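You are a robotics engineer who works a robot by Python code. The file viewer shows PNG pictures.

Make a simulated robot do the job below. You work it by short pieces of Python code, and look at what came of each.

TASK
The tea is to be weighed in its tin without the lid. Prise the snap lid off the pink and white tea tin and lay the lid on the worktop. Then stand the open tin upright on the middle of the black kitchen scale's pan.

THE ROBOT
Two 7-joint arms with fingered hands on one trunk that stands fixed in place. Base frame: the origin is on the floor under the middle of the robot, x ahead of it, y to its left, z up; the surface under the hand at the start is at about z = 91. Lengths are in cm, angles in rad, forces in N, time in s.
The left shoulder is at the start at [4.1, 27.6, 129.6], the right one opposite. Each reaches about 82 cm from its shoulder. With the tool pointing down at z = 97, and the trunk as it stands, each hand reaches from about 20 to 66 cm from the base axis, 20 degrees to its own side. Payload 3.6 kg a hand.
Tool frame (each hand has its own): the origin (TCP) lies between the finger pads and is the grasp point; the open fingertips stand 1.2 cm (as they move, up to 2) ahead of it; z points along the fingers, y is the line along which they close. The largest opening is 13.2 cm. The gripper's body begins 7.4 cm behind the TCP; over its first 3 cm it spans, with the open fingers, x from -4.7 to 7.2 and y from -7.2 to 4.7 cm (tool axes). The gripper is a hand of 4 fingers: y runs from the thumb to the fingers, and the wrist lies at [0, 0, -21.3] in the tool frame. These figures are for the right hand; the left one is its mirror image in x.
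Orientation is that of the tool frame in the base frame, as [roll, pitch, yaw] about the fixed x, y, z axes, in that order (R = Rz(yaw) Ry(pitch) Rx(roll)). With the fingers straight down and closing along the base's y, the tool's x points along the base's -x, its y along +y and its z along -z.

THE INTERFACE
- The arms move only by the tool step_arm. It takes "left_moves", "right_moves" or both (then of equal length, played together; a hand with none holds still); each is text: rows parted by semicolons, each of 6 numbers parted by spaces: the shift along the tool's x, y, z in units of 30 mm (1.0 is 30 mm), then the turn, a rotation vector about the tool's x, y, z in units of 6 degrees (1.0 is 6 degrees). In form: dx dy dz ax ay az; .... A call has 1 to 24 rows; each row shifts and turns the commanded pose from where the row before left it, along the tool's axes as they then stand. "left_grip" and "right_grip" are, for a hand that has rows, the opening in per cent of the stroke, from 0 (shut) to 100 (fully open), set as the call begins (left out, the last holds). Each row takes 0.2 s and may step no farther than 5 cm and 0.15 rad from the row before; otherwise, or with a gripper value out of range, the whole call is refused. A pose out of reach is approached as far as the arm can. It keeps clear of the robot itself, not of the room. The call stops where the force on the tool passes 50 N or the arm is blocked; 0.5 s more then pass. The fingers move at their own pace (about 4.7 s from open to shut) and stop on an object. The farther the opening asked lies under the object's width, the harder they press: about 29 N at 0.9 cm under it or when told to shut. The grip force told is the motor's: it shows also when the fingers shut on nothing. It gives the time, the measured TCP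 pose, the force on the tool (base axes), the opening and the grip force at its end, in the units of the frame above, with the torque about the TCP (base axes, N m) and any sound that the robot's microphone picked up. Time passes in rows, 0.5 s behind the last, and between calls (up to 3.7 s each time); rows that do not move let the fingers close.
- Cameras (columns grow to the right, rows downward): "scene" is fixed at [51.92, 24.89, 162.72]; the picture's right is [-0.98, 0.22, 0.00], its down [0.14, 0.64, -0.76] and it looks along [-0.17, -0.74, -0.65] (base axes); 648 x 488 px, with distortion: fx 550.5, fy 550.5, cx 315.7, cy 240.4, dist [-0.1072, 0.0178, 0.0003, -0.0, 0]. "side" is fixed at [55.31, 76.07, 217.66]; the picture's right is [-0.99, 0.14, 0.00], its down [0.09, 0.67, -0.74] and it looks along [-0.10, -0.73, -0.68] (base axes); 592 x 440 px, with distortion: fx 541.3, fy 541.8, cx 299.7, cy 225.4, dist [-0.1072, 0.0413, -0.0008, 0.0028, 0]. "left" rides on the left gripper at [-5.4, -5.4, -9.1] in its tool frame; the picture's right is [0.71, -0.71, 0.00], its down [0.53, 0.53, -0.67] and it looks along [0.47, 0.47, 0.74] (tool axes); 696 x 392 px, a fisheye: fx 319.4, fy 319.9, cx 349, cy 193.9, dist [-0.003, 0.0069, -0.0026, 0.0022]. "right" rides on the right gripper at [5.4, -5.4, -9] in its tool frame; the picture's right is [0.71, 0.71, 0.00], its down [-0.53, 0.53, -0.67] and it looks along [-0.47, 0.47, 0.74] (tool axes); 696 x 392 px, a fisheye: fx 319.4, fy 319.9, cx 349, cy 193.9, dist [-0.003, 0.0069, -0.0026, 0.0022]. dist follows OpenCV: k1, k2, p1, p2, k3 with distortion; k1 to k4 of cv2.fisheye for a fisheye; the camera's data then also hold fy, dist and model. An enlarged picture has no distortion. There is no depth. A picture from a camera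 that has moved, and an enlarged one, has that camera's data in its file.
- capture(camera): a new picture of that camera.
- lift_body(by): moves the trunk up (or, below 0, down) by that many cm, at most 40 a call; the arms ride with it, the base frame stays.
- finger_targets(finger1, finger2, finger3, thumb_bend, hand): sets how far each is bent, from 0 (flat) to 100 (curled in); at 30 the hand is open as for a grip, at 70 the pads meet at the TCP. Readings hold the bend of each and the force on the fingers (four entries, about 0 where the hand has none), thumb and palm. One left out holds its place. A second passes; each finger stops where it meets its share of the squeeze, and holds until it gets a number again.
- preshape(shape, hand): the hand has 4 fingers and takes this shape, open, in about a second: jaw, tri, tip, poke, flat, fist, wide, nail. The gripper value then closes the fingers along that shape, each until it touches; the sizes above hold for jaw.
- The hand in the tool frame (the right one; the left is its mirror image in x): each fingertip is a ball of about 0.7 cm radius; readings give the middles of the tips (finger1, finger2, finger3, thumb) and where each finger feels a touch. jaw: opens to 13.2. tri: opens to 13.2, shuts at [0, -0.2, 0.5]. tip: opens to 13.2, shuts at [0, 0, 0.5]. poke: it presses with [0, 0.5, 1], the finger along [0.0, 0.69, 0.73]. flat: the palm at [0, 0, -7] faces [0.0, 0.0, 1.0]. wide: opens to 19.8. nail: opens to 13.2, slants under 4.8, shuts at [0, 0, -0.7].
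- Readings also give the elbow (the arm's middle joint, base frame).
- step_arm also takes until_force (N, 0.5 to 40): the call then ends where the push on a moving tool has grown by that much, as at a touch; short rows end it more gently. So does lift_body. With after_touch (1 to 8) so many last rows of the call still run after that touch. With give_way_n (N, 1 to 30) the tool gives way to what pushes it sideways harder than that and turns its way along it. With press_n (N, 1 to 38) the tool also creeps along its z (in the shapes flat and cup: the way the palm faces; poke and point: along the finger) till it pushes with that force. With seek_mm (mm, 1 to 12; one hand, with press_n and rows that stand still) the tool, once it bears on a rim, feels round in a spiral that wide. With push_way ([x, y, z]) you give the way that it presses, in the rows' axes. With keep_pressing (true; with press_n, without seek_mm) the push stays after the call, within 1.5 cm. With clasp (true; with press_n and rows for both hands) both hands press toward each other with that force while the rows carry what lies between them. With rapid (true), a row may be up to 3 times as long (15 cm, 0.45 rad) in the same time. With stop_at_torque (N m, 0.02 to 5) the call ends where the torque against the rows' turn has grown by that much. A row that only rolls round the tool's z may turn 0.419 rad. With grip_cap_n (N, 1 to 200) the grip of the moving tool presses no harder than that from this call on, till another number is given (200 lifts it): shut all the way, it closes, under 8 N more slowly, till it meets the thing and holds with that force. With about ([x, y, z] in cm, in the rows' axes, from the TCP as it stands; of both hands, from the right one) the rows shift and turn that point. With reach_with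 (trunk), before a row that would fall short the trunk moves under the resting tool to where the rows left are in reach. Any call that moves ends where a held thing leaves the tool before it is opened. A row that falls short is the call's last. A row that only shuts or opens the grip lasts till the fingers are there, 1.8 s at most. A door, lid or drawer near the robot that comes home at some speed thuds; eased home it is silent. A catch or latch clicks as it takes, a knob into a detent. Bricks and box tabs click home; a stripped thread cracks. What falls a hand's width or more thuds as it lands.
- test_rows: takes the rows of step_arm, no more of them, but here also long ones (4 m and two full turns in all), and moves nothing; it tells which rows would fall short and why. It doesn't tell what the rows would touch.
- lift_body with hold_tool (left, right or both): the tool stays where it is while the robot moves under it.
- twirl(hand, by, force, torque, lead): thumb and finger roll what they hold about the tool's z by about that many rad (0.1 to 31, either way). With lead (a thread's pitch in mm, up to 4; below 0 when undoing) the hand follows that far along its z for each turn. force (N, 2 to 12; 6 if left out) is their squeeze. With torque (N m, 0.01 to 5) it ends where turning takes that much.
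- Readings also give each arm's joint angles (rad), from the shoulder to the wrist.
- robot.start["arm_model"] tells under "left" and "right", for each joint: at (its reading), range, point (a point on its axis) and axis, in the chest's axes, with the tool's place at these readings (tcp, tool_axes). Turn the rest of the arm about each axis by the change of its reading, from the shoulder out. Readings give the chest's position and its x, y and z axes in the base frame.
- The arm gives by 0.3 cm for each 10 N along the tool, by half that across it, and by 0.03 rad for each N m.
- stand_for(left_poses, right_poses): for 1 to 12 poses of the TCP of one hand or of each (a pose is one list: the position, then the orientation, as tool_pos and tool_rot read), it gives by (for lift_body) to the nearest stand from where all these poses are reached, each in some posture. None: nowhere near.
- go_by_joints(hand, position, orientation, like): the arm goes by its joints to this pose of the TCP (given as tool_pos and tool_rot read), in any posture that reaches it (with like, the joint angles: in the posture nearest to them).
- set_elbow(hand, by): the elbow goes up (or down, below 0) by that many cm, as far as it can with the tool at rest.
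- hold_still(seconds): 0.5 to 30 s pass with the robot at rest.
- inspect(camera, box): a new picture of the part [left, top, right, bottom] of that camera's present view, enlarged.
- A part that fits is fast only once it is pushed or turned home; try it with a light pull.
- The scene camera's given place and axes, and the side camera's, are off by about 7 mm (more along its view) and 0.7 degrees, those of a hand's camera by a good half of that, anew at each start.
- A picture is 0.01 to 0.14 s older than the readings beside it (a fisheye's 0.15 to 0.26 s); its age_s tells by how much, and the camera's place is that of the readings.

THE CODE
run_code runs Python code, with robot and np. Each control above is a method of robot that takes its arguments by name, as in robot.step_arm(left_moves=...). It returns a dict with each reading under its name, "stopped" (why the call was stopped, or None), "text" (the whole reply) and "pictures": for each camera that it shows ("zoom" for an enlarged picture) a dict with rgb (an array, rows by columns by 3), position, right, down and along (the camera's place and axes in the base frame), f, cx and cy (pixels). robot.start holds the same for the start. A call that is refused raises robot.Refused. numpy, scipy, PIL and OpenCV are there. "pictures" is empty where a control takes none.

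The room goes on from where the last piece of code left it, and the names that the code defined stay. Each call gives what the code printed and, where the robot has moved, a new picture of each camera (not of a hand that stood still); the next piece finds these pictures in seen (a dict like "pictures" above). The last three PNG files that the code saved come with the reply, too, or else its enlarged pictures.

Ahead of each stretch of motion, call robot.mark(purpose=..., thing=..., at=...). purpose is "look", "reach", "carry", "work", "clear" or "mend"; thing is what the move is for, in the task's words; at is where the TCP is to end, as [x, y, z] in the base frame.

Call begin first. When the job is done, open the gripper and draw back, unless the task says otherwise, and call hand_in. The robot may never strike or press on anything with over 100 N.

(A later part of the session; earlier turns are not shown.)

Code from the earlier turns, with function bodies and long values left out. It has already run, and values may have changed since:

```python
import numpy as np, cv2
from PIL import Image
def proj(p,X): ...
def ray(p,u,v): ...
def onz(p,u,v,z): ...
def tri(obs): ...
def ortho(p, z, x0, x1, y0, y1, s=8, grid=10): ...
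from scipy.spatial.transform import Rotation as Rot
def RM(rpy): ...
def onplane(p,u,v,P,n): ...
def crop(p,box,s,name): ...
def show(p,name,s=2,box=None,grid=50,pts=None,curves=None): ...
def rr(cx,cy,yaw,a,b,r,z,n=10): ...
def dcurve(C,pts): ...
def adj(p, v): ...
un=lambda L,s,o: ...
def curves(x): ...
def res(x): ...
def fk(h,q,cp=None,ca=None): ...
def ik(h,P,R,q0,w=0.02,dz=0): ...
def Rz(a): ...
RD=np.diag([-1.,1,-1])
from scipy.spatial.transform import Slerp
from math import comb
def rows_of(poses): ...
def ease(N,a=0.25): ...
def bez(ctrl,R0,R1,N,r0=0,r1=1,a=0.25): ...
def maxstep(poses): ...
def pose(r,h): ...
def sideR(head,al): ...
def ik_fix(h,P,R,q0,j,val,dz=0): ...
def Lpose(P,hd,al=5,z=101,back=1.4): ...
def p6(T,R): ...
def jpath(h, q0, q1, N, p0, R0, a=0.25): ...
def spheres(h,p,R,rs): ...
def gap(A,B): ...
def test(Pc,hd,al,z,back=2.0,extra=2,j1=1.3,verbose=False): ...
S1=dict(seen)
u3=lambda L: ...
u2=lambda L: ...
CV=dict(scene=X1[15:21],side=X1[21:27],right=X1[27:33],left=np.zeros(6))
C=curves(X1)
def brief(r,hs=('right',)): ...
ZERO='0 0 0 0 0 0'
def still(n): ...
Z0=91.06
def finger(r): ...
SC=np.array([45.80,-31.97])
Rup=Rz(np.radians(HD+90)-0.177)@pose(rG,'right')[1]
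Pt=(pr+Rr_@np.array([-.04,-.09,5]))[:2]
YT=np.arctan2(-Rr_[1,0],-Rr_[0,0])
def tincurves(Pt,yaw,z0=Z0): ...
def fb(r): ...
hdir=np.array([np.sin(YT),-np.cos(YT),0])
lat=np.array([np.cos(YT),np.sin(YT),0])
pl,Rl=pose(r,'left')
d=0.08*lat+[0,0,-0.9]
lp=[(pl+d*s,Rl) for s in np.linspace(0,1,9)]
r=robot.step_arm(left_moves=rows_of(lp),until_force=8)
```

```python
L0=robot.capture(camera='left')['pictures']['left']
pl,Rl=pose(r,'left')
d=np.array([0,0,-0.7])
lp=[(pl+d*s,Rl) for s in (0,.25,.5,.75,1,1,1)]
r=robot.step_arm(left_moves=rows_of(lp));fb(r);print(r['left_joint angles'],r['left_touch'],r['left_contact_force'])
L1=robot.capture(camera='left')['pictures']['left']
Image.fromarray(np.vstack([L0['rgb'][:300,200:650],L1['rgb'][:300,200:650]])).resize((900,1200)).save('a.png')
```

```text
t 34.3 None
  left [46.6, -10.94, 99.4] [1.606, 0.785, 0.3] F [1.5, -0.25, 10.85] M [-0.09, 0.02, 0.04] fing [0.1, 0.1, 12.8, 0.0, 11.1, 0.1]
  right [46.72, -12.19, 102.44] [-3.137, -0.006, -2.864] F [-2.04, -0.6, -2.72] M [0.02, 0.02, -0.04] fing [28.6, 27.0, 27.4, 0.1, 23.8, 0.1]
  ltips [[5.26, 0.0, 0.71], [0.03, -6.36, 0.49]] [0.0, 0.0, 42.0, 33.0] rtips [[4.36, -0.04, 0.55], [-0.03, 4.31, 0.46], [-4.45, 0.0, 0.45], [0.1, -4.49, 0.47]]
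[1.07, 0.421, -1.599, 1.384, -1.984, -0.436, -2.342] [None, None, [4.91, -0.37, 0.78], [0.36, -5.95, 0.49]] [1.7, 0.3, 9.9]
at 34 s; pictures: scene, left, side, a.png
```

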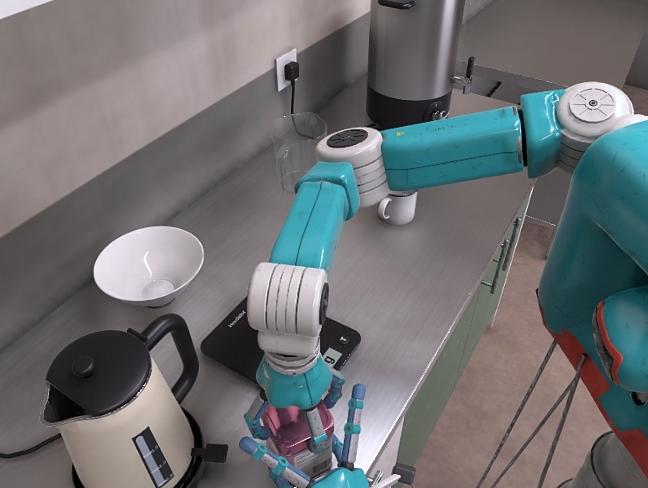

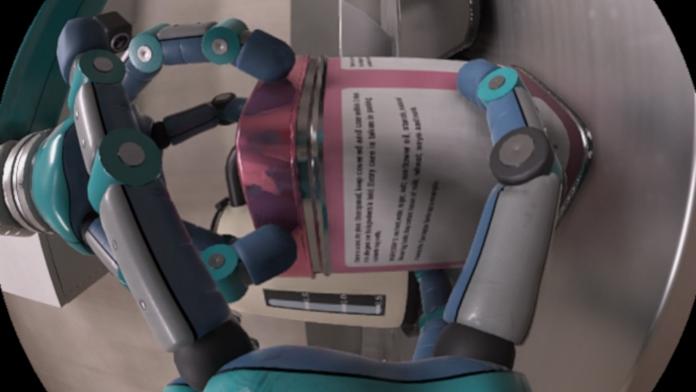

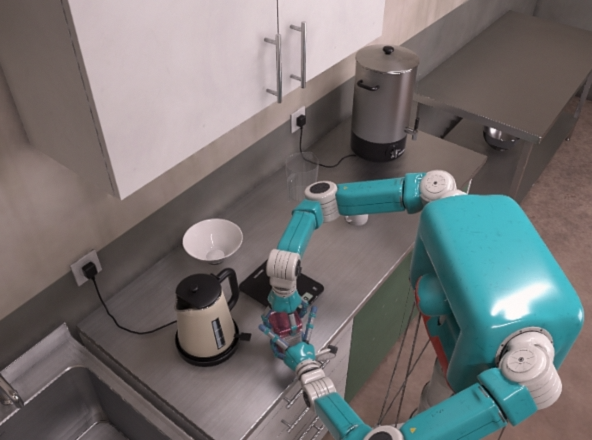

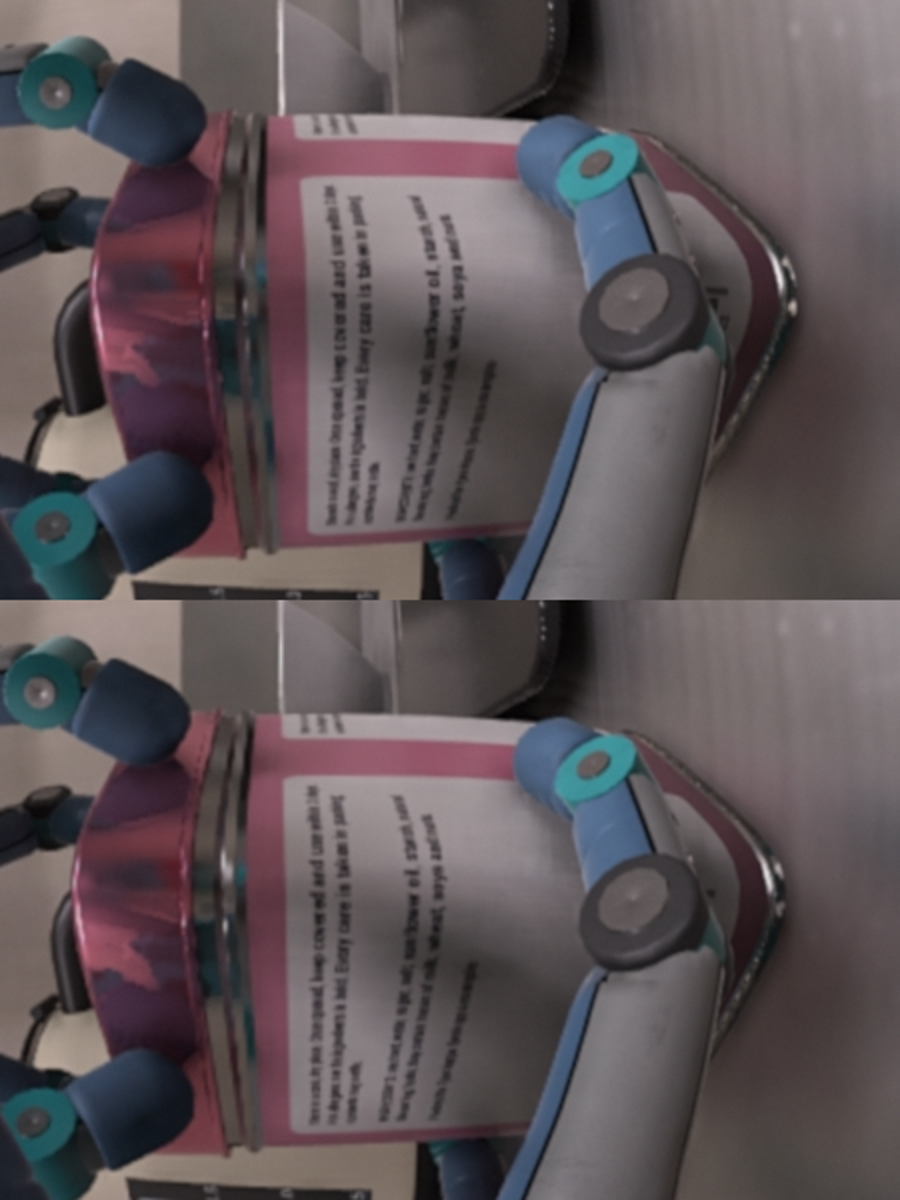

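```python
def peel(r,up,deg,axis,shift=np.zeros(3),n=5,ld=None):
    pr,Rr_=pose(r,'right');pl,Rl=pose(r,'left');ss=list(np.linspace(0,1,n+1))+[1,1]
    rp=[(pr+(np.array([0,0,up])+shift)*s,Rot.from_rotvec(axis*np.radians(deg)*s).as_matrix()@Rr_) for s in ss]
    kw=dict(right_moves=rows_of(rp))
    if ld is not None: kw['left_moves']=rows_of([(pl+np.array(ld)*s,Rl) for s in ss])
    r=robot.step_arm(**kw);fb(r);print(r['right_contact_force'],r['left_contact_force'])
    show(robot.capture(camera='left')['pictures']['left'],'a.png',2,None,0)
    return r
r=peel(r,0.55,2,hdir)
```

```text
t 36.2 None
  left [46.59, -10.94, 99.38] [1.606, 0.785, 0.3] F [1.32, -0.61, 10.45] M [-0.1, 0.01, 0.03] fing [0.1, 0.1, 12.6, 0.0, 11.1, 0.0]
  right [46.66, -12.18, 103.01] [-3.13, 0.027, -2.862] F [-0.45, 0.39, -0.15] M [0.03, 0.02, 0.01] fing [28.5, 26.9, 28.1, 0.1, 22.4, 0.0]
  ltips [[5.26, 0.0, 0.71], [0.03, -6.36, 0.49]] [0.0, 0.0, 42.0, 33.0] rtips [[4.36, -0.04, 0.55], [-0.03, 4.31, 0.46], [-4.45, 0.0, 0.45], [0.1, -4.49, 0.47]]
  >> heard: pop
[-0.8, 0.3, 0.3] [2.5, -0.3, 11.0]
at 36 s; pictures: scene, right, side, a.png
```

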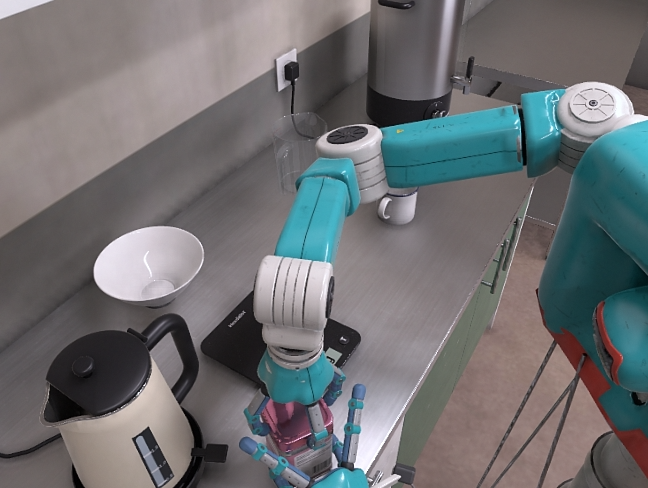

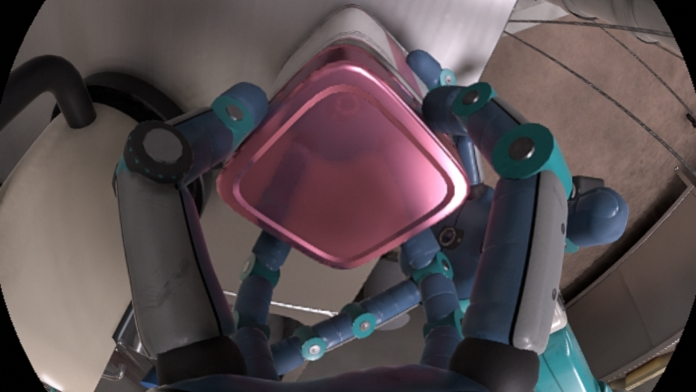

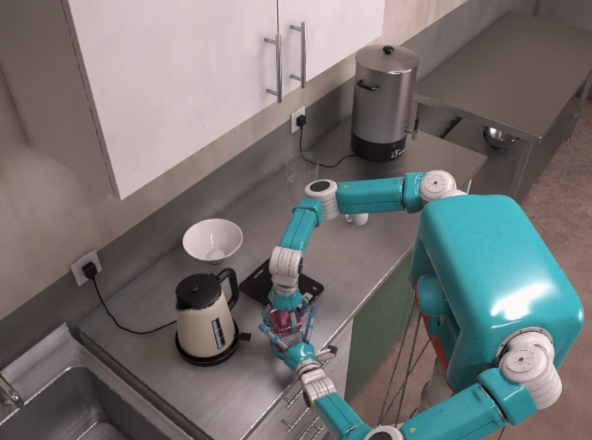

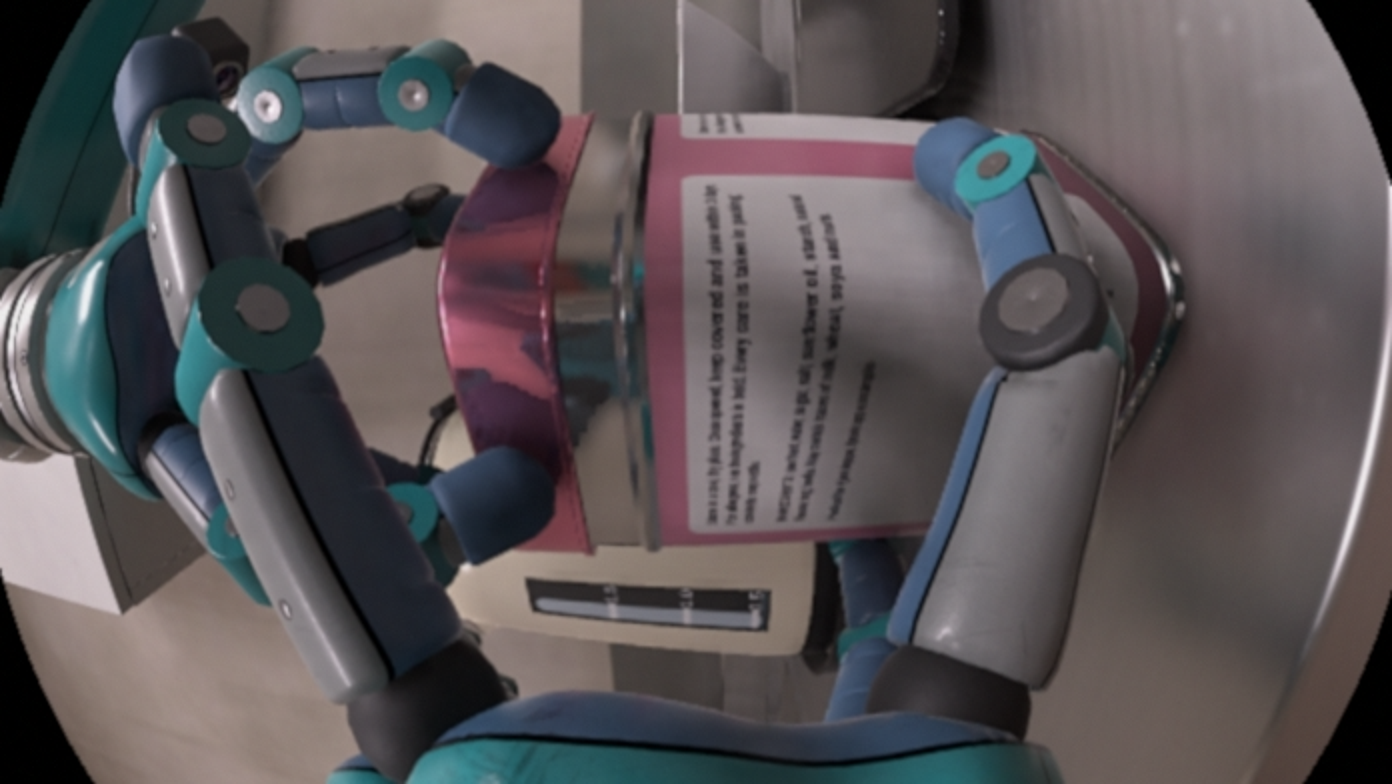

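```python
def bzpts(ctrl,n=200):
    ctrl=np.array(ctrl,float);m=len(ctrl)-1;t=np.linspace(0,1,n)
    return sum(comb(m,k)*(t**k*(1-t)**(m-k))[:,None]*ctrl[k] for k in range(m+1))
def along(B,R0,R1,N,r0=0,r1=1,a=0.3):
    L=np.r_[0,np.cumsum(np.linalg.norm(np.diff(B,axis=0),axis=1))];L/=L[-1]
    sl=Slerp([0,1],Rot.from_matrix([R0,R1]))
    return [(np.array([np.interp(s,L,B[:,i]) for i in range(3)]),sl(np.clip((s-r0)/(r1-r0),0,1)).as_matrix()) for s in ease(N,a)]
pr,Rr_=pose(r,'right');pl,Rl=pose(r,'left')
LID=np.array([30.5,-40.0])
u=pr+[0,0,2.0]
B=np.vstack([bzpts([pr,u],20),bzpts([u,u+[0,0,3],u+[-3,-9,3],np.r_[LID+[1,1.5],104],np.r_[LID,99],np.r_[LID,93.3]])])
rp=along(B,Rr_,Rup,22,0,0.12,a=0.5)
lp=[(pl+np.array([0,0,0.5])*np.clip((k-10)/8,0,1),Rl) for k in range(23)]
A=spheres('left',pl,Rl,[10.5,10.5,5.3,6.4])
for p,R in rp: print(p,round(gap(A,spheres('right',p,R,[4.4]*4)),1))
t=robot.test_rows(left_moves=rows_of(lp),right_moves=rows_of(rp))['text'];print(t,maxstep(rp));assert t.startswith('every')
robot.mark(purpose='carry',thing='lid, to the worktop',at=[30.5,-40.0,92.6])
r=robot.step_arm(left_moves=rows_of(lp),right_moves=rows_of(rp));fb(r)
```

```text
[ 46.66 -12.18 103.01] 1.4
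[ 46.66 -12.18 103.18] 1.4
[ 46.66 -12.18 103.68] 1.5
[ 46.66 -12.18 104.53] 1.7
[ 46.58 -12.39 105.66] 1.9
[ 46.09 -13.58 106.41] 2.7
[ 45.32 -15.23 106.73] 3.0
[ 44.34 -17.19 106.8 ] 2.4
[ 43.16 -19.43 106.67] 2.4
[ 41.78 -21.92 106.35] 3.9
[ 40.21 -24.66 105.82] 6.4
[ 38.44 -27.63 105.04] 9.3
[ 36.66 -30.53 104.06] 12.4
[ 35.06 -33.08 102.94] 15.3
[ 33.66 -35.25 101.71] 17.8
[ 32.49 -37.04 100.35] 20.0
[ 31.59 -38.39  98.89] 21.8
[ 30.99 -39.28  97.38] 23.1
[ 30.67 -39.75  95.97] 24.0
[ 30.54 -39.94  94.82] 24.0
[ 30.51 -39.99  93.97] 23.8
[ 30.5  -40.    93.47] 23.7
[ 30.5 -40.   93.3] 23.6
every row is in reach
left fingertips at the last pose, as now bent (base frame): [[39.1, -11.3, 106.8], [53.3, -7.4, 106.8], [50.3, -10.5, 95.7], [42.4, -12.4, 94.9]]
right fingertips at the last pose, as now bent (base frame): [[26.3, -41.1, 92.4], [29.4, -35.8, 92.5], [34.7, -38.7, 92.4], [31.8, -44.3, 92.4]] (np.float64(3.5422016148805233), 0.009801020534676418)
t 41.1 None
  left [46.59, -10.99, 99.45] [1.619, 0.786, 0.308] F [1.4, 1.1, 4.5] M [-0.01, -0.01, 0.03] fing [0.0, 0.0, 10.1, 0.0, 9.2, 0.1]
  right [30.58, -39.81, 93.26] [3.14, 0.003, -2.866] F [-0.8, 0.1, 0.6] M [0.01, -0.01, 0.01] fing [28.5, 26.7, 28.1, 0.0, 21.9, 0.0]
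  ltips [[5.26, 0.0, 0.71], [0.03, -6.36, 0.49]] [0.0, 0.0, 42.0, 33.0] rtips [[4.36, -0.04, 0.55], [-0.03, 4.31, 0.46], [-4.45, 0.0, 0.45], [0.1, -4.49, 0.47]]
at 41 s; pictures: scene, right, side
```

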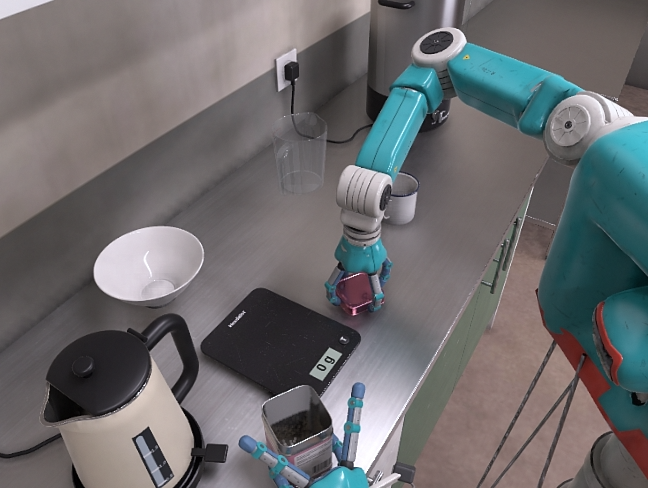

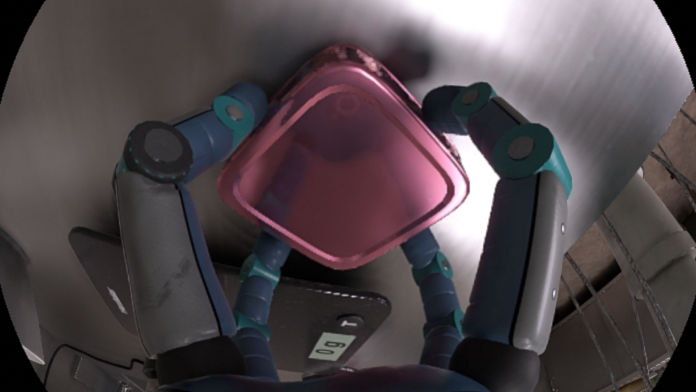

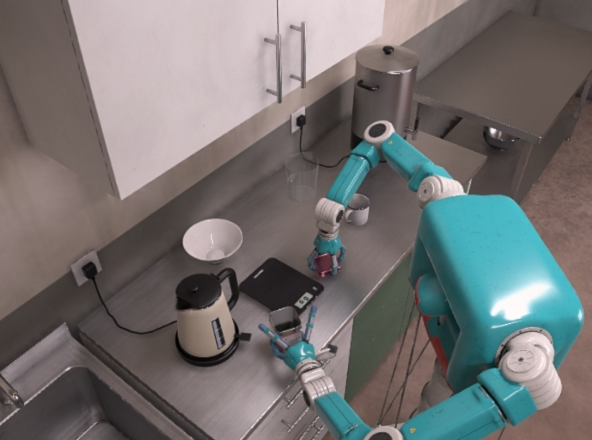

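```python
pr,Rr_=pose(r,'right')
rp=[(pr-[0,0,d],Rr_) for d in (0,.25,.45,.6,.7,.8,.9,1.0,1.1)]
r=robot.step_arm(right_moves=rows_of(rp),until_force=3);fb(r)
if r['right_tool_pos'][2]<92.85:
    robot.mark(purpose='clear',thing='lid',at=[30.5,-39.8,92.6])
    r=robot.step_arm(left_moves=ZERO,right_moves=ZERO,left_grip=78,right_grip=74);fb(r);print(r['left_fingertips'])
    a=robot.inspect(camera='scene',box=[240,365,370,487])['pictures']['zoom'];b=robot.inspect(camera='side',box=[250,295,330,370])['pictures']['zoom']
    cv=[rr(*Pt,YT,7.25,7.25,1.2,Z0+11.4),rr(*Pt,YT,7.46,7.46,1.34,Z0+.05)]
    show(adj(a,CV['scene']),'a.png',2,None,0,curves=cv);show(adj(b,CV['side']),'b.png',2,None,0,curves=cv)
```

```text
t 42.9 stopped in row 6 (right hand): the force on the tool changed by as much as was asked; the commanded pose now lies on the row's line, as far along as the tool got
  left [46.73, -10.87, 99.49] [1.624, 0.786, 0.311] F [2.1, 0.0, 2.1] M [-0.03, 0.03, 0.02] fing [0.1, 0.1, 9.3, 0.0, 8.5, 0.0]
  right [30.59, -39.84, 92.61] [3.142, 0.003, -2.866] F [0.2, -0.3, 0.4] M [-0.03, -0.01, -0.01] fing [28.6, 27.1, 28.2, 0.0, 22.1, 0.0]
  ltips [[5.26, 0.0, 0.71], [0.03, -6.36, 0.49]] [0.0, 0.0, 42.0, 33.0] rtips [[4.36, -0.04, 0.55], [-0.03, 4.31, 0.46], [-4.45, 0.0, 0.45], [0.1, -4.49, 0.47]]
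  >> stopped in row 6 (right hand): the force on the tool changed by as much as was asked; the commanded pose now lies on the row's line, as far along as the tool got
t 45.4 None
  left [46.65, -10.77, 99.44] [1.626, 0.786, 0.313] F [0.12, -0.11, 0.38] M [-0.01, 0.03, 0.01] fing [0.1, 0.0, 0.0, 0.0, 0.0, 0.0]
  right [30.64, -39.82, 92.44] [3.14, 0.003, -2.866] F [0.02, 0.02, 0.07] M [0.02, -0.04, 0.0] fing [0.0, 0.1, 0.0, 0.1, 0.0, 0.1]
  ltips [[8.26, -0.02, -0.07], [0.0, -8.4, -0.21]] [20.0, 20.0, 20.0, 10.0] rtips [[5.44, 0.01, 0.49], [0.03, 5.63, 0.54], [-5.59, 0.0, 0.56], [0.01, -5.55, 0.56]]
[[-8.46, 0.01, -0.15], [0.04, 8.43, -0.09], [8.26, -0.02, -0.07], [0.0, -8.4, -0.21]]
at 45 s; pictures: scene, right, left, side, a.png, b.png
```

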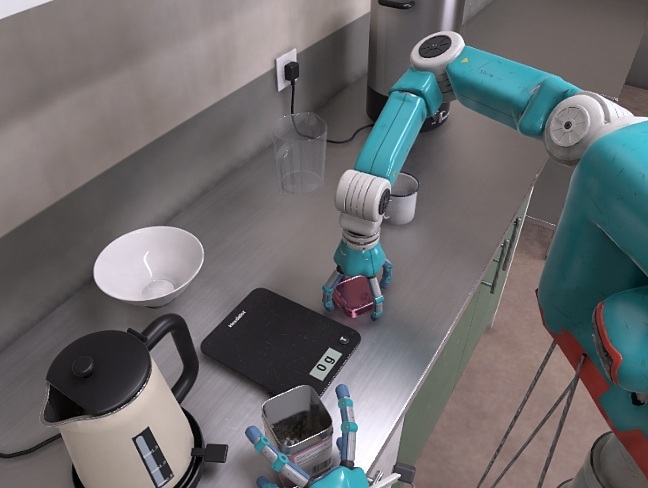

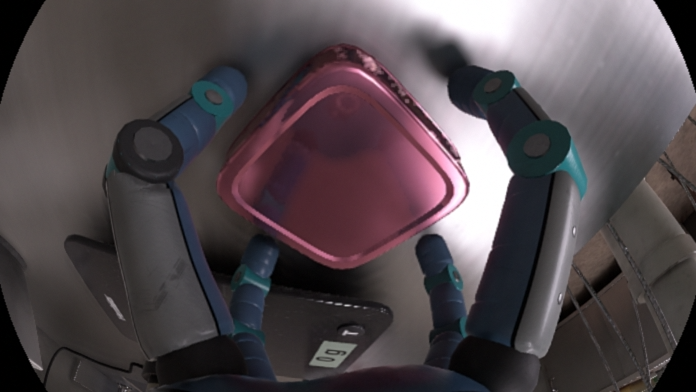

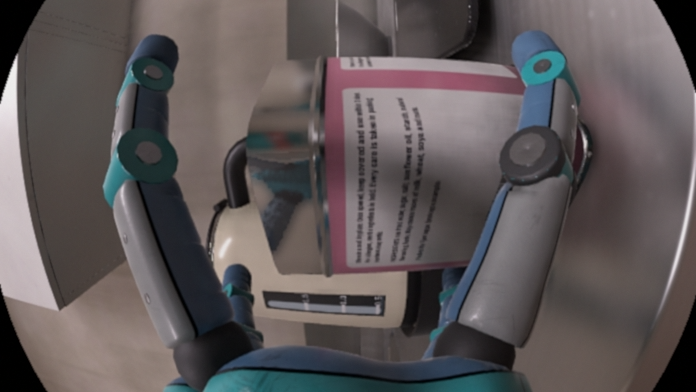

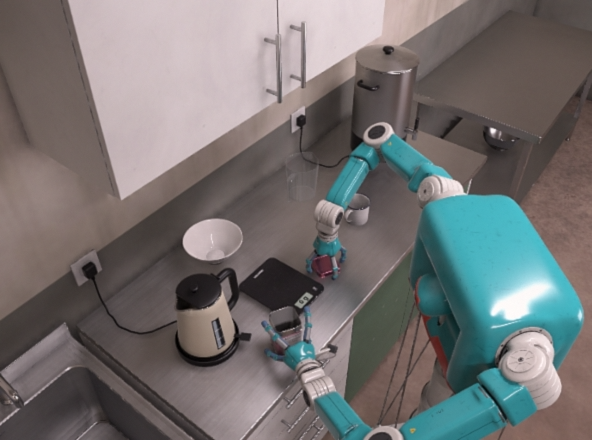

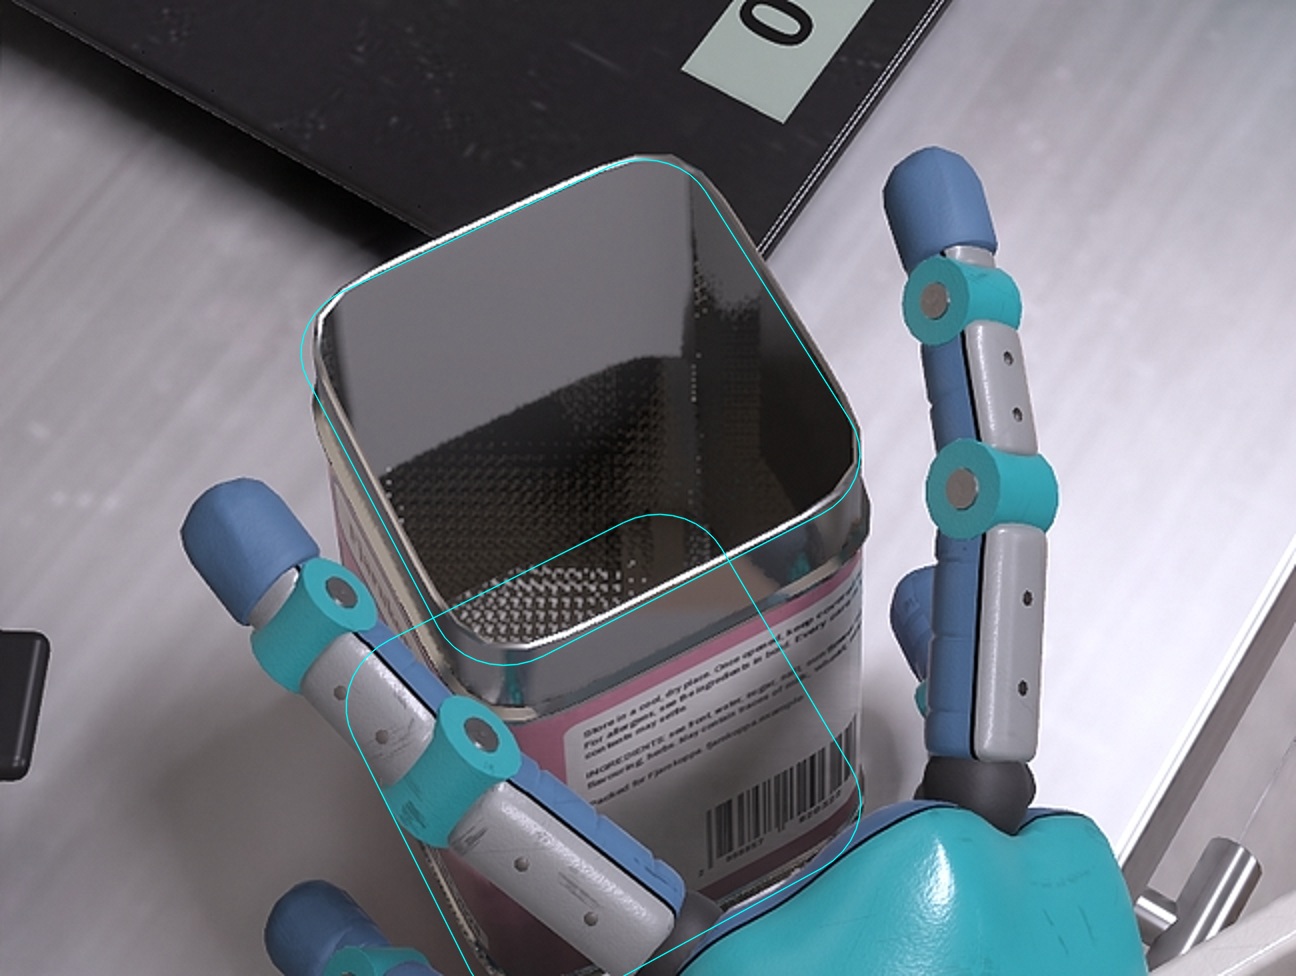

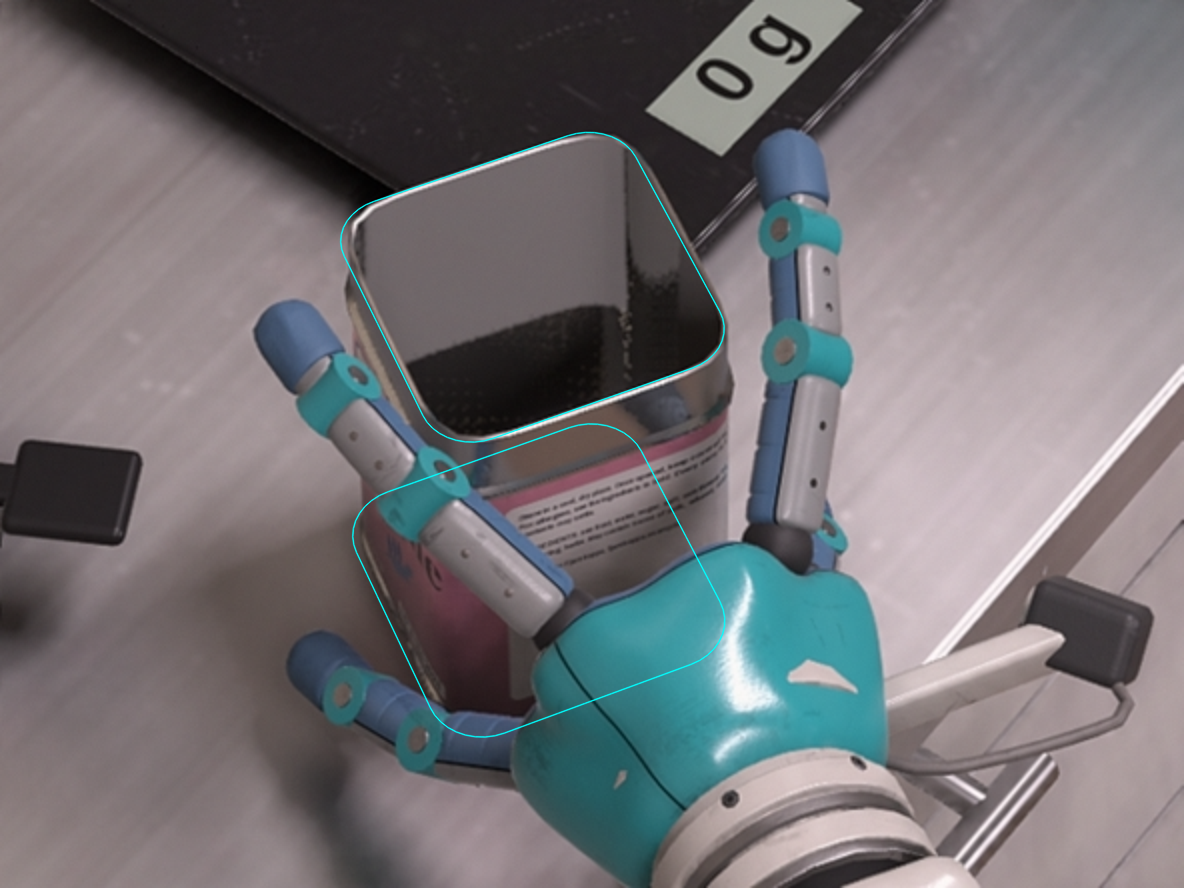

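```python
pr,Rr_=pose(r,'right');pl,Rl=pose(r,'left')
PT=np.array([46.77,-12.28]);Rt=Rz(YT)@RD
u=pr+[0,0,2.0];w=np.r_[PT,104.3]
B=np.vstack([bzpts([pr,u],20),bzpts([u,u+[0,0,6],u+[3,5,12],w+[-5,-9,5],w+[0,0,6],w]),bzpts([w,np.r_[PT,100.1]],20)])
rp=along(B,Rr_,Rt,22,0.1,0.8,a=0.4)
e=pl-12*hdir+[0,0,4]
lp=bez([pl,pl-6*hdir+[0,0,1],e],Rl,Rl,11,a=0.4);lp+=[lp[-1]]*11
for (p,R),(p2,R2) in zip(rp,lp): print(p,round(gap(spheres('left',p2,R2,[8.4]*4),spheres('right',p,R,[6.1]*4)),1))
t=robot.test_rows(left_moves=rows_of(lp),right_moves=rows_of(rp))['text'];print(t,maxstep(rp));assert t.startswith('every')
robot.mark(purpose='reach',thing='open tea tin',at=[46.8,-12.3,100.1])
r=robot.step_arm(left_moves=rows_of(lp),right_moves=rows_of(rp),right_grip=78);fb(r)
```

```text
[ 30.64 -39.82  92.44] 23.4
[ 30.64 -39.82  92.64] 23.6
[ 30.64 -39.82  93.23] 24.2
[ 30.64 -39.82  94.22] 25.2
[ 30.69 -39.74  95.6 ] 26.4
[ 30.93 -39.33  97.3 ] 27.6
[ 31.49 -38.41  99.18] 28.0
[ 32.38 -36.91 101.06] 27.7
[ 33.6  -34.87 102.82] 26.6
[ 35.11 -32.33 104.42] 24.7
[ 36.75 -29.56 105.72] 22.3
[ 38.43 -26.7  106.75] 19.5
[ 40.15 -23.78 107.52] 16.7
[ 41.88 -20.81 108.01] 14.1
[ 43.56 -17.91 108.16] 12.0
[ 45.03 -15.36 107.84] 10.6
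[ 46.18 -13.32 106.83] 10.1
[ 46.74 -12.34 105.03] 10.0
[ 46.77 -12.28 103.26] 10.4
[ 46.77 -12.28 101.88] 10.9
[ 46.77 -12.28 100.89] 11.2
[ 46.77 -12.28 100.3 ] 11.1
[ 46.77 -12.28 100.1 ] 11.0
every row is in reach
left fingertips at the last pose, as now bent (base frame): [[37.7, -1.0, 109.4], [49.1, 2.2, 109.4], [49.0, 2.6, 97.6], [37.6, -0.5, 97.5]]
right fingertips at the last pose, as now bent (base frame): [[41.3, -13.8, 99.5], [45.1, -6.9, 99.5], [52.0, -10.8, 99.5], [48.1, -17.6, 99.5]] (np.float64(3.4750650213515564), 0.0003829875169329307)
t 50.3 None
  left [43.41, 0.65, 103.37] [1.626, 0.786, 0.313] F [0.4, 0.3, -0.7] M [0.0, -0.05, 0.0] fing [0.0, 0.1, 0.0, 0.0, 0.0, 0.0]
  right [46.64, -12.26, 99.99] [3.139, -0.002, -2.866] F [0.7, 0.2, -0.7] M [0.01, 0.01, 0.02] fing [0.0, 0.1, 0.0, 0.0, 0.1, 0.1]
  ltips [[8.26, -0.02, -0.07], [0.0, -8.4, -0.21]] [20.0, 20.0, 20.0, 10.0] rtips [[5.75, 0.05, 0.57], [0.07, 5.8, 0.46], [-5.77, 0.06, 0.53], [0.08, -5.82, 0.51]]
at 50 s; pictures: scene, right, left, side
```

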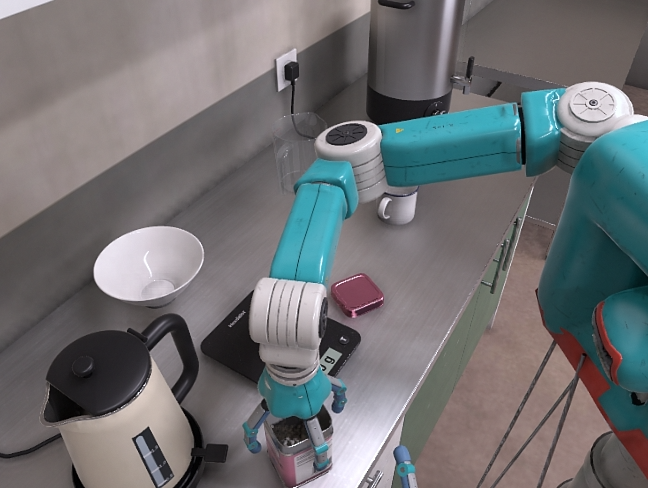

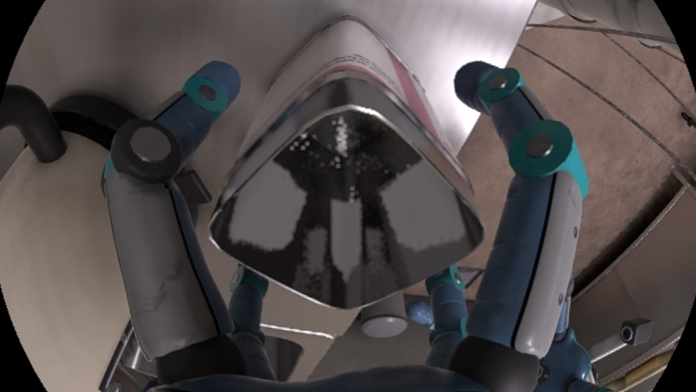

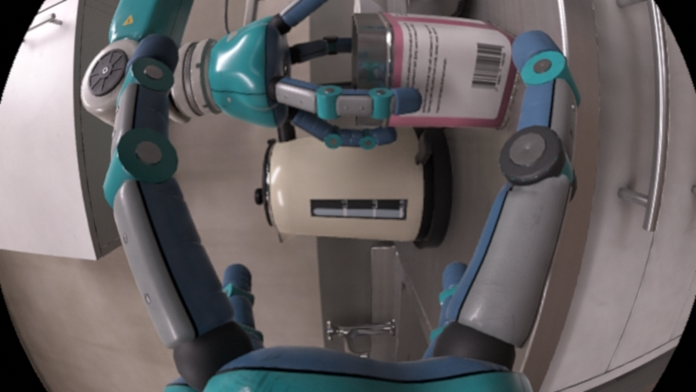

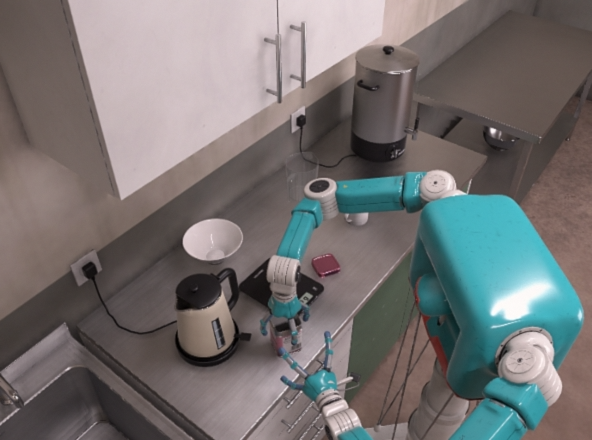

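```python
r=robot.step_arm(right_moves=ZERO,right_grip=0,grip_cap_n=14);brief(r)
ff=r['right_finger forces']
assert min(ff[0],ff[1],ff[2],ff[4])>6
pr,Rr_=pose(r,'right');ZT=pr[2];Rcarry=Rr_
off=Rr_@(np.array(r['right_fingertips']).sum(0)/2*[1,1,0]);print(off)
GOAL=SC+[0.5,-0.5];g=np.r_[GOAL-off[:2],ZT+1.75+0.8]
u=pr+[0,0,1.5]
B=np.vstack([bzpts([pr,u],10),bzpts([u,u+[0,0,3.3],u+[-.2,-6,3.3],g+[0,3,2.3],g+[0,0,2],g])])
rp=along(B,Rr_,Rr_,15,a=0.5);print(np.array([q[0] for q in rp]))
t=robot.test_rows(right_moves=rows_of(rp))['text'];assert t.startswith('every')
robot.mark(purpose='carry',thing="open tea tin, to the middle of the scale's pan",at=[float(g[0]),float(g[1]),float(ZT+1.75)])
r=robot.step_arm(right_moves=rows_of(rp));brief(r)
```

```text
t 52.3 stopped: None
  right_tool_pos: [46.64, -12.26, 99.96]
  right_tool_rot: [3.139, -0.002, -2.866]
  right_contact_force: [0.0, 0.1, 0.5]
  right_mean force: [0.1, 0.14, 0.12]
  right_wrist_torque: [-0.01, 0.02, 0.01]
  right_finger_gap: 6.87
  right_grip_force: 13.2
  right_bend: [49.0, 50.0, 50.0, 49.0]
  right_finger forces: [11.7, 11.9, 11.5, 0.1, 11.2, 0.0]
  right_fingertips: [[4.11, -0.02, 0.5], [-0.02, 3.98, 0.5], [-4.08, -0.05, 0.48], [-0.02, -4.18, 0.46]]
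  right_touch: [[3.66, 0.05, 0.48], [0.07, 3.59, 0.5], [-3.69, 0.07, 0.48], [-0.05, -3.72, 0.51]]
  right_joint angles: [1.211, 0.625, -1.147, 1.604, -1.798, 1.59, 2.466]
[ 0.04 -0.13 -0.  ]
[[ 46.64 -12.26  99.96]
 [ 46.64 -12.26 100.17]
 [ 46.64 -12.26 100.8 ]
 [ 46.64 -12.29 101.84]
 [ 46.61 -13.1  103.02]
 [ 46.57 -14.81 103.77]
 [ 46.51 -17.06 104.21]
 [ 46.46 -19.76 104.46]
 [ 46.39 -22.9  104.56]
 [ 46.35 -25.61 104.53]
 [ 46.31 -27.91 104.4 ]
 [ 46.28 -29.77 104.18]
 [ 46.27 -31.19 103.82]
 [ 46.26 -32.07 103.28]
 [ 46.26 -32.33 102.72]
 [ 46.26 -32.34 102.51]]
t 55.8 stopped: None
  right_tool_pos: [46.35, -32.36, 102.46]
  right_tool_rot: [3.139, -0.002, -2.866]
  right_contact_force: [-0.6, -0.8, -2.2]
  right_wrist_torque: [-0.01, -0.02, 0.01]
  right_finger_gap: 6.81
  right_grip_force: 14.5
  right_bend: [49.0, 50.0, 50.0, 49.0]
  right_finger forces: [12.6, 12.8, 12.4, 0.1, 12.2, 0.0]
  right_fingertips: [[4.11, -0.02, 0.5], [-0.02, 3.98, 0.5], [-4.02, 0.01, 0.5], [-0.02, -4.18, 0.46]]
  right_touch: [[3.65, -0.1, 0.53], [-0.02, 3.52, 0.49], [-3.69, 0.04, 0.59], [0.04, -3.69, 0.56]]
  right_joint angles: [1.047, 1.129, -1.014, 1.752, -1.679, 1.555, 2.105]
at 56 s; pictures: scene, right, side
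```

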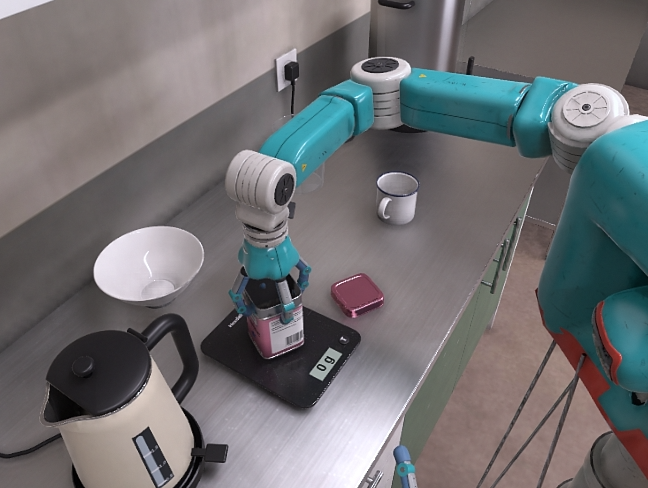

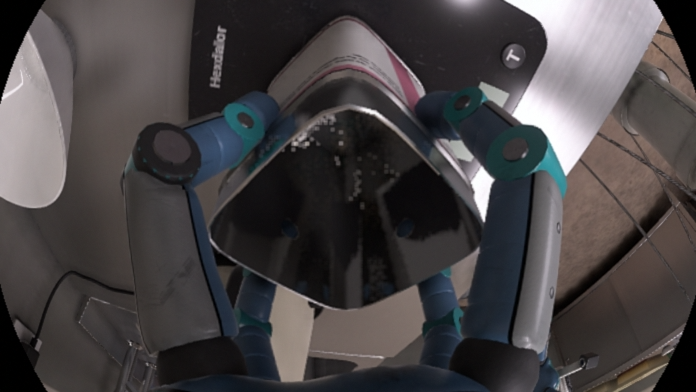

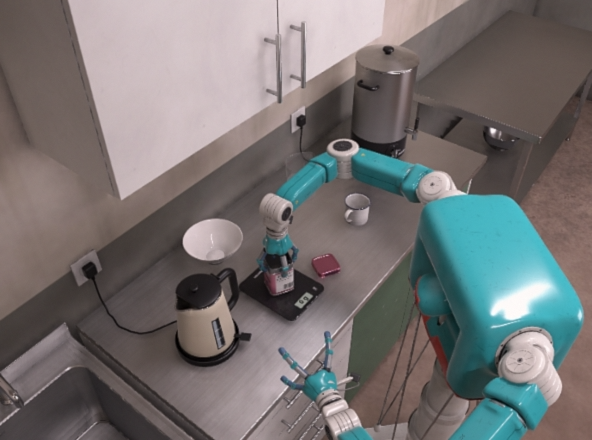

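```python
pr,Rr_=pose(r,'right')
rp=[(pr-[0,0,d],Rr_) for d in (0,.25,.45,.6,.7,.8,.9,1.0,1.1,1.2,1.3,1.4)]
r=robot.step_arm(right_moves=rows_of(rp),until_force=3);brief(r)
a=robot.inspect(camera='scene',box=[190,255,375,420])['pictures']['zoom']
```

```text
t 57.8 stopped: stopped in row 8 (right hand): the force on the tool changed by as much as was asked; the commanded pose now lies on the row's line, as far along as the tool got
  right_tool_pos: [46.22, -32.35, 101.71]
  right_tool_rot: [3.139, -0.003, -2.866]
  right_contact_force: [-0.9, 0.0, -1.5]
  right_wrist_torque: [0.0, 0.03, -0.01]
  right_finger_gap: 6.81
  right_grip_force: 14.3
  right_bend: [49.0, 50.0, 50.0, 49.0]
  right_finger forces: [12.9, 13.2, 12.6, 0.0, 12.4, 0.2]
  right_fingertips: [[4.11, -0.02, 0.5], [-0.02, 3.98, 0.5], [-4.02, 0.01, 0.5], [-0.02, -4.18, 0.46]]
  right_touch: [[3.69, 0.0, 0.51], [0.0, 3.63, 0.56], [-3.7, 0.07, 0.5], [0.05, -3.71, 0.5]]
  right_joint angles: [1.035, 1.122, -1.021, 1.751, -1.693, 1.543, 2.107]
  stopped in row 8 (right hand): the force on the tool changed by as much as was asked; the commanded pose now lies on the row's line, as far along as the tool got
at 58 s; pictures: scene, right, side, 125_zoom.png
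```

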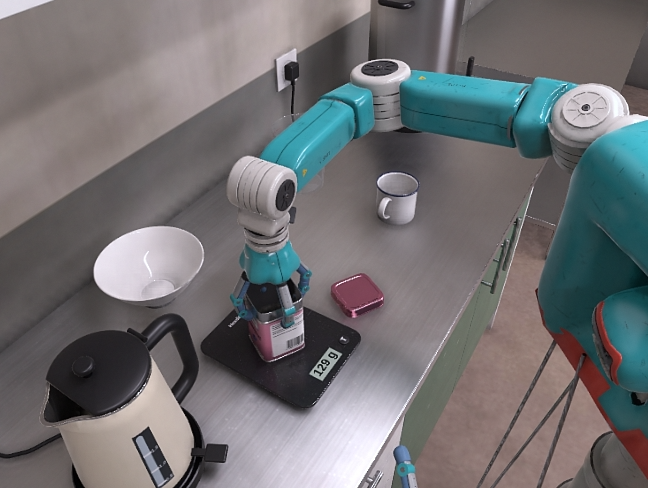

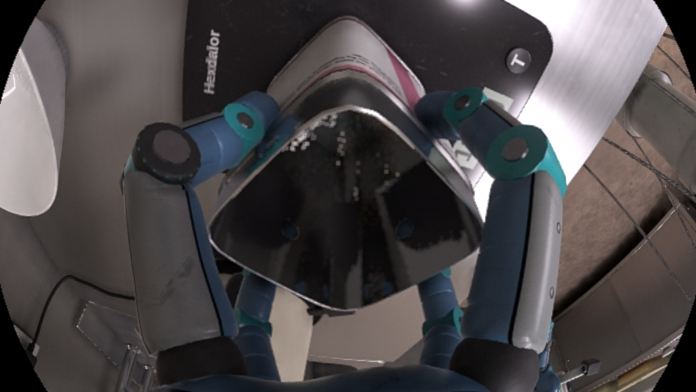

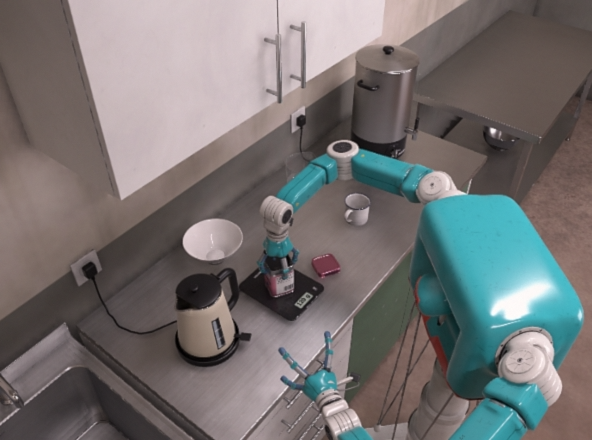

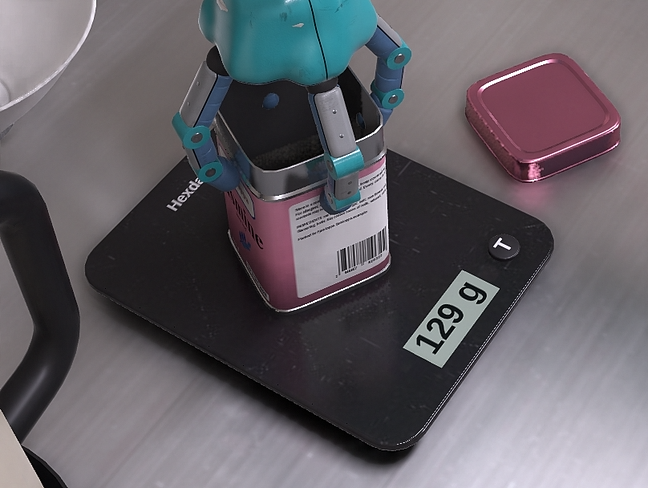

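```python
robot.mark(purpose='clear',thing='open tea tin',at=[39.0,-37.0,116.0])
r=robot.step_arm(right_moves=ZERO,right_grip=76);print(r['right_finger_gap'],r['right_finger forces'])
assert r['right_finger_gap']>9
pr,Rr_=pose(r,'right');u=pr+[0,0,5]
B=np.vstack([bzpts([pr,u],20),bzpts([u,u+[0,0,6],[39,-37,116]])])
r=robot.step_arm(right_moves=rows_of(along(B,Rr_,Rr_,11,a=0.4)),right_grip=100);brief(r)
Zf=robot.inspect(camera='scene',box=[190,255,400,420])['pictures']['zoom']
Zs=robot.inspect(camera='side',box=[230,235,350,330])['pictures']['zoom']
cv=[rr(*GOAL,YT,7.25,7.25,1.2,Z0+1.75+11.4),rr(*GOAL,YT,7.4,7.4,1.3,Z0+1.8),C['scale']]
show(adj(Zf,CV['scene']),'a.png',2,None,0,curves=cv);show(adj(Zs,CV['side']),'b.png',2,None,0,curves=cv)
now=robot.capture(camera='scene')['pictures']['scene']['rgb']
Image.fromarray(np.clip(3*np.abs(now.astype(int)-S1['scene']['rgb'].astype(int)),0,255).astype(np.uint8)).save('c.png')
```

```text
9.91 [0.0, 0.0, 0.1, 0.0, 0.0, 0.1]
t 62.0 stopped: None
  right_tool_pos: [39.21, -37.18, 116.09]
  right_tool_rot: [3.139, -0.002, -2.866]
  right_contact_force: [0.3, 0.5, -0.6]
  right_wrist_torque: [0.03, 0.0, -0.01]
  right_finger_gap: 13.18
  right_grip_force: 0.1
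  right_bend: [30.0, 30.0, 30.0, 30.0]
  right_finger forces: [0.0, 0.0, 0.0, 0.0, 0.1, 0.0]
  right_fingertips: [[7.35, 0.0, 0.51], [0.0, 7.31, 0.45], [-7.3, 0.0, 0.49], [0.06, -7.27, 0.51]]
  right_joint angles: [1.127, 1.468, -0.822, 1.993, -1.372, 1.73, 2.107]
at 62 s; pictures: scene, right, side, a.png, b.png, c.png
```

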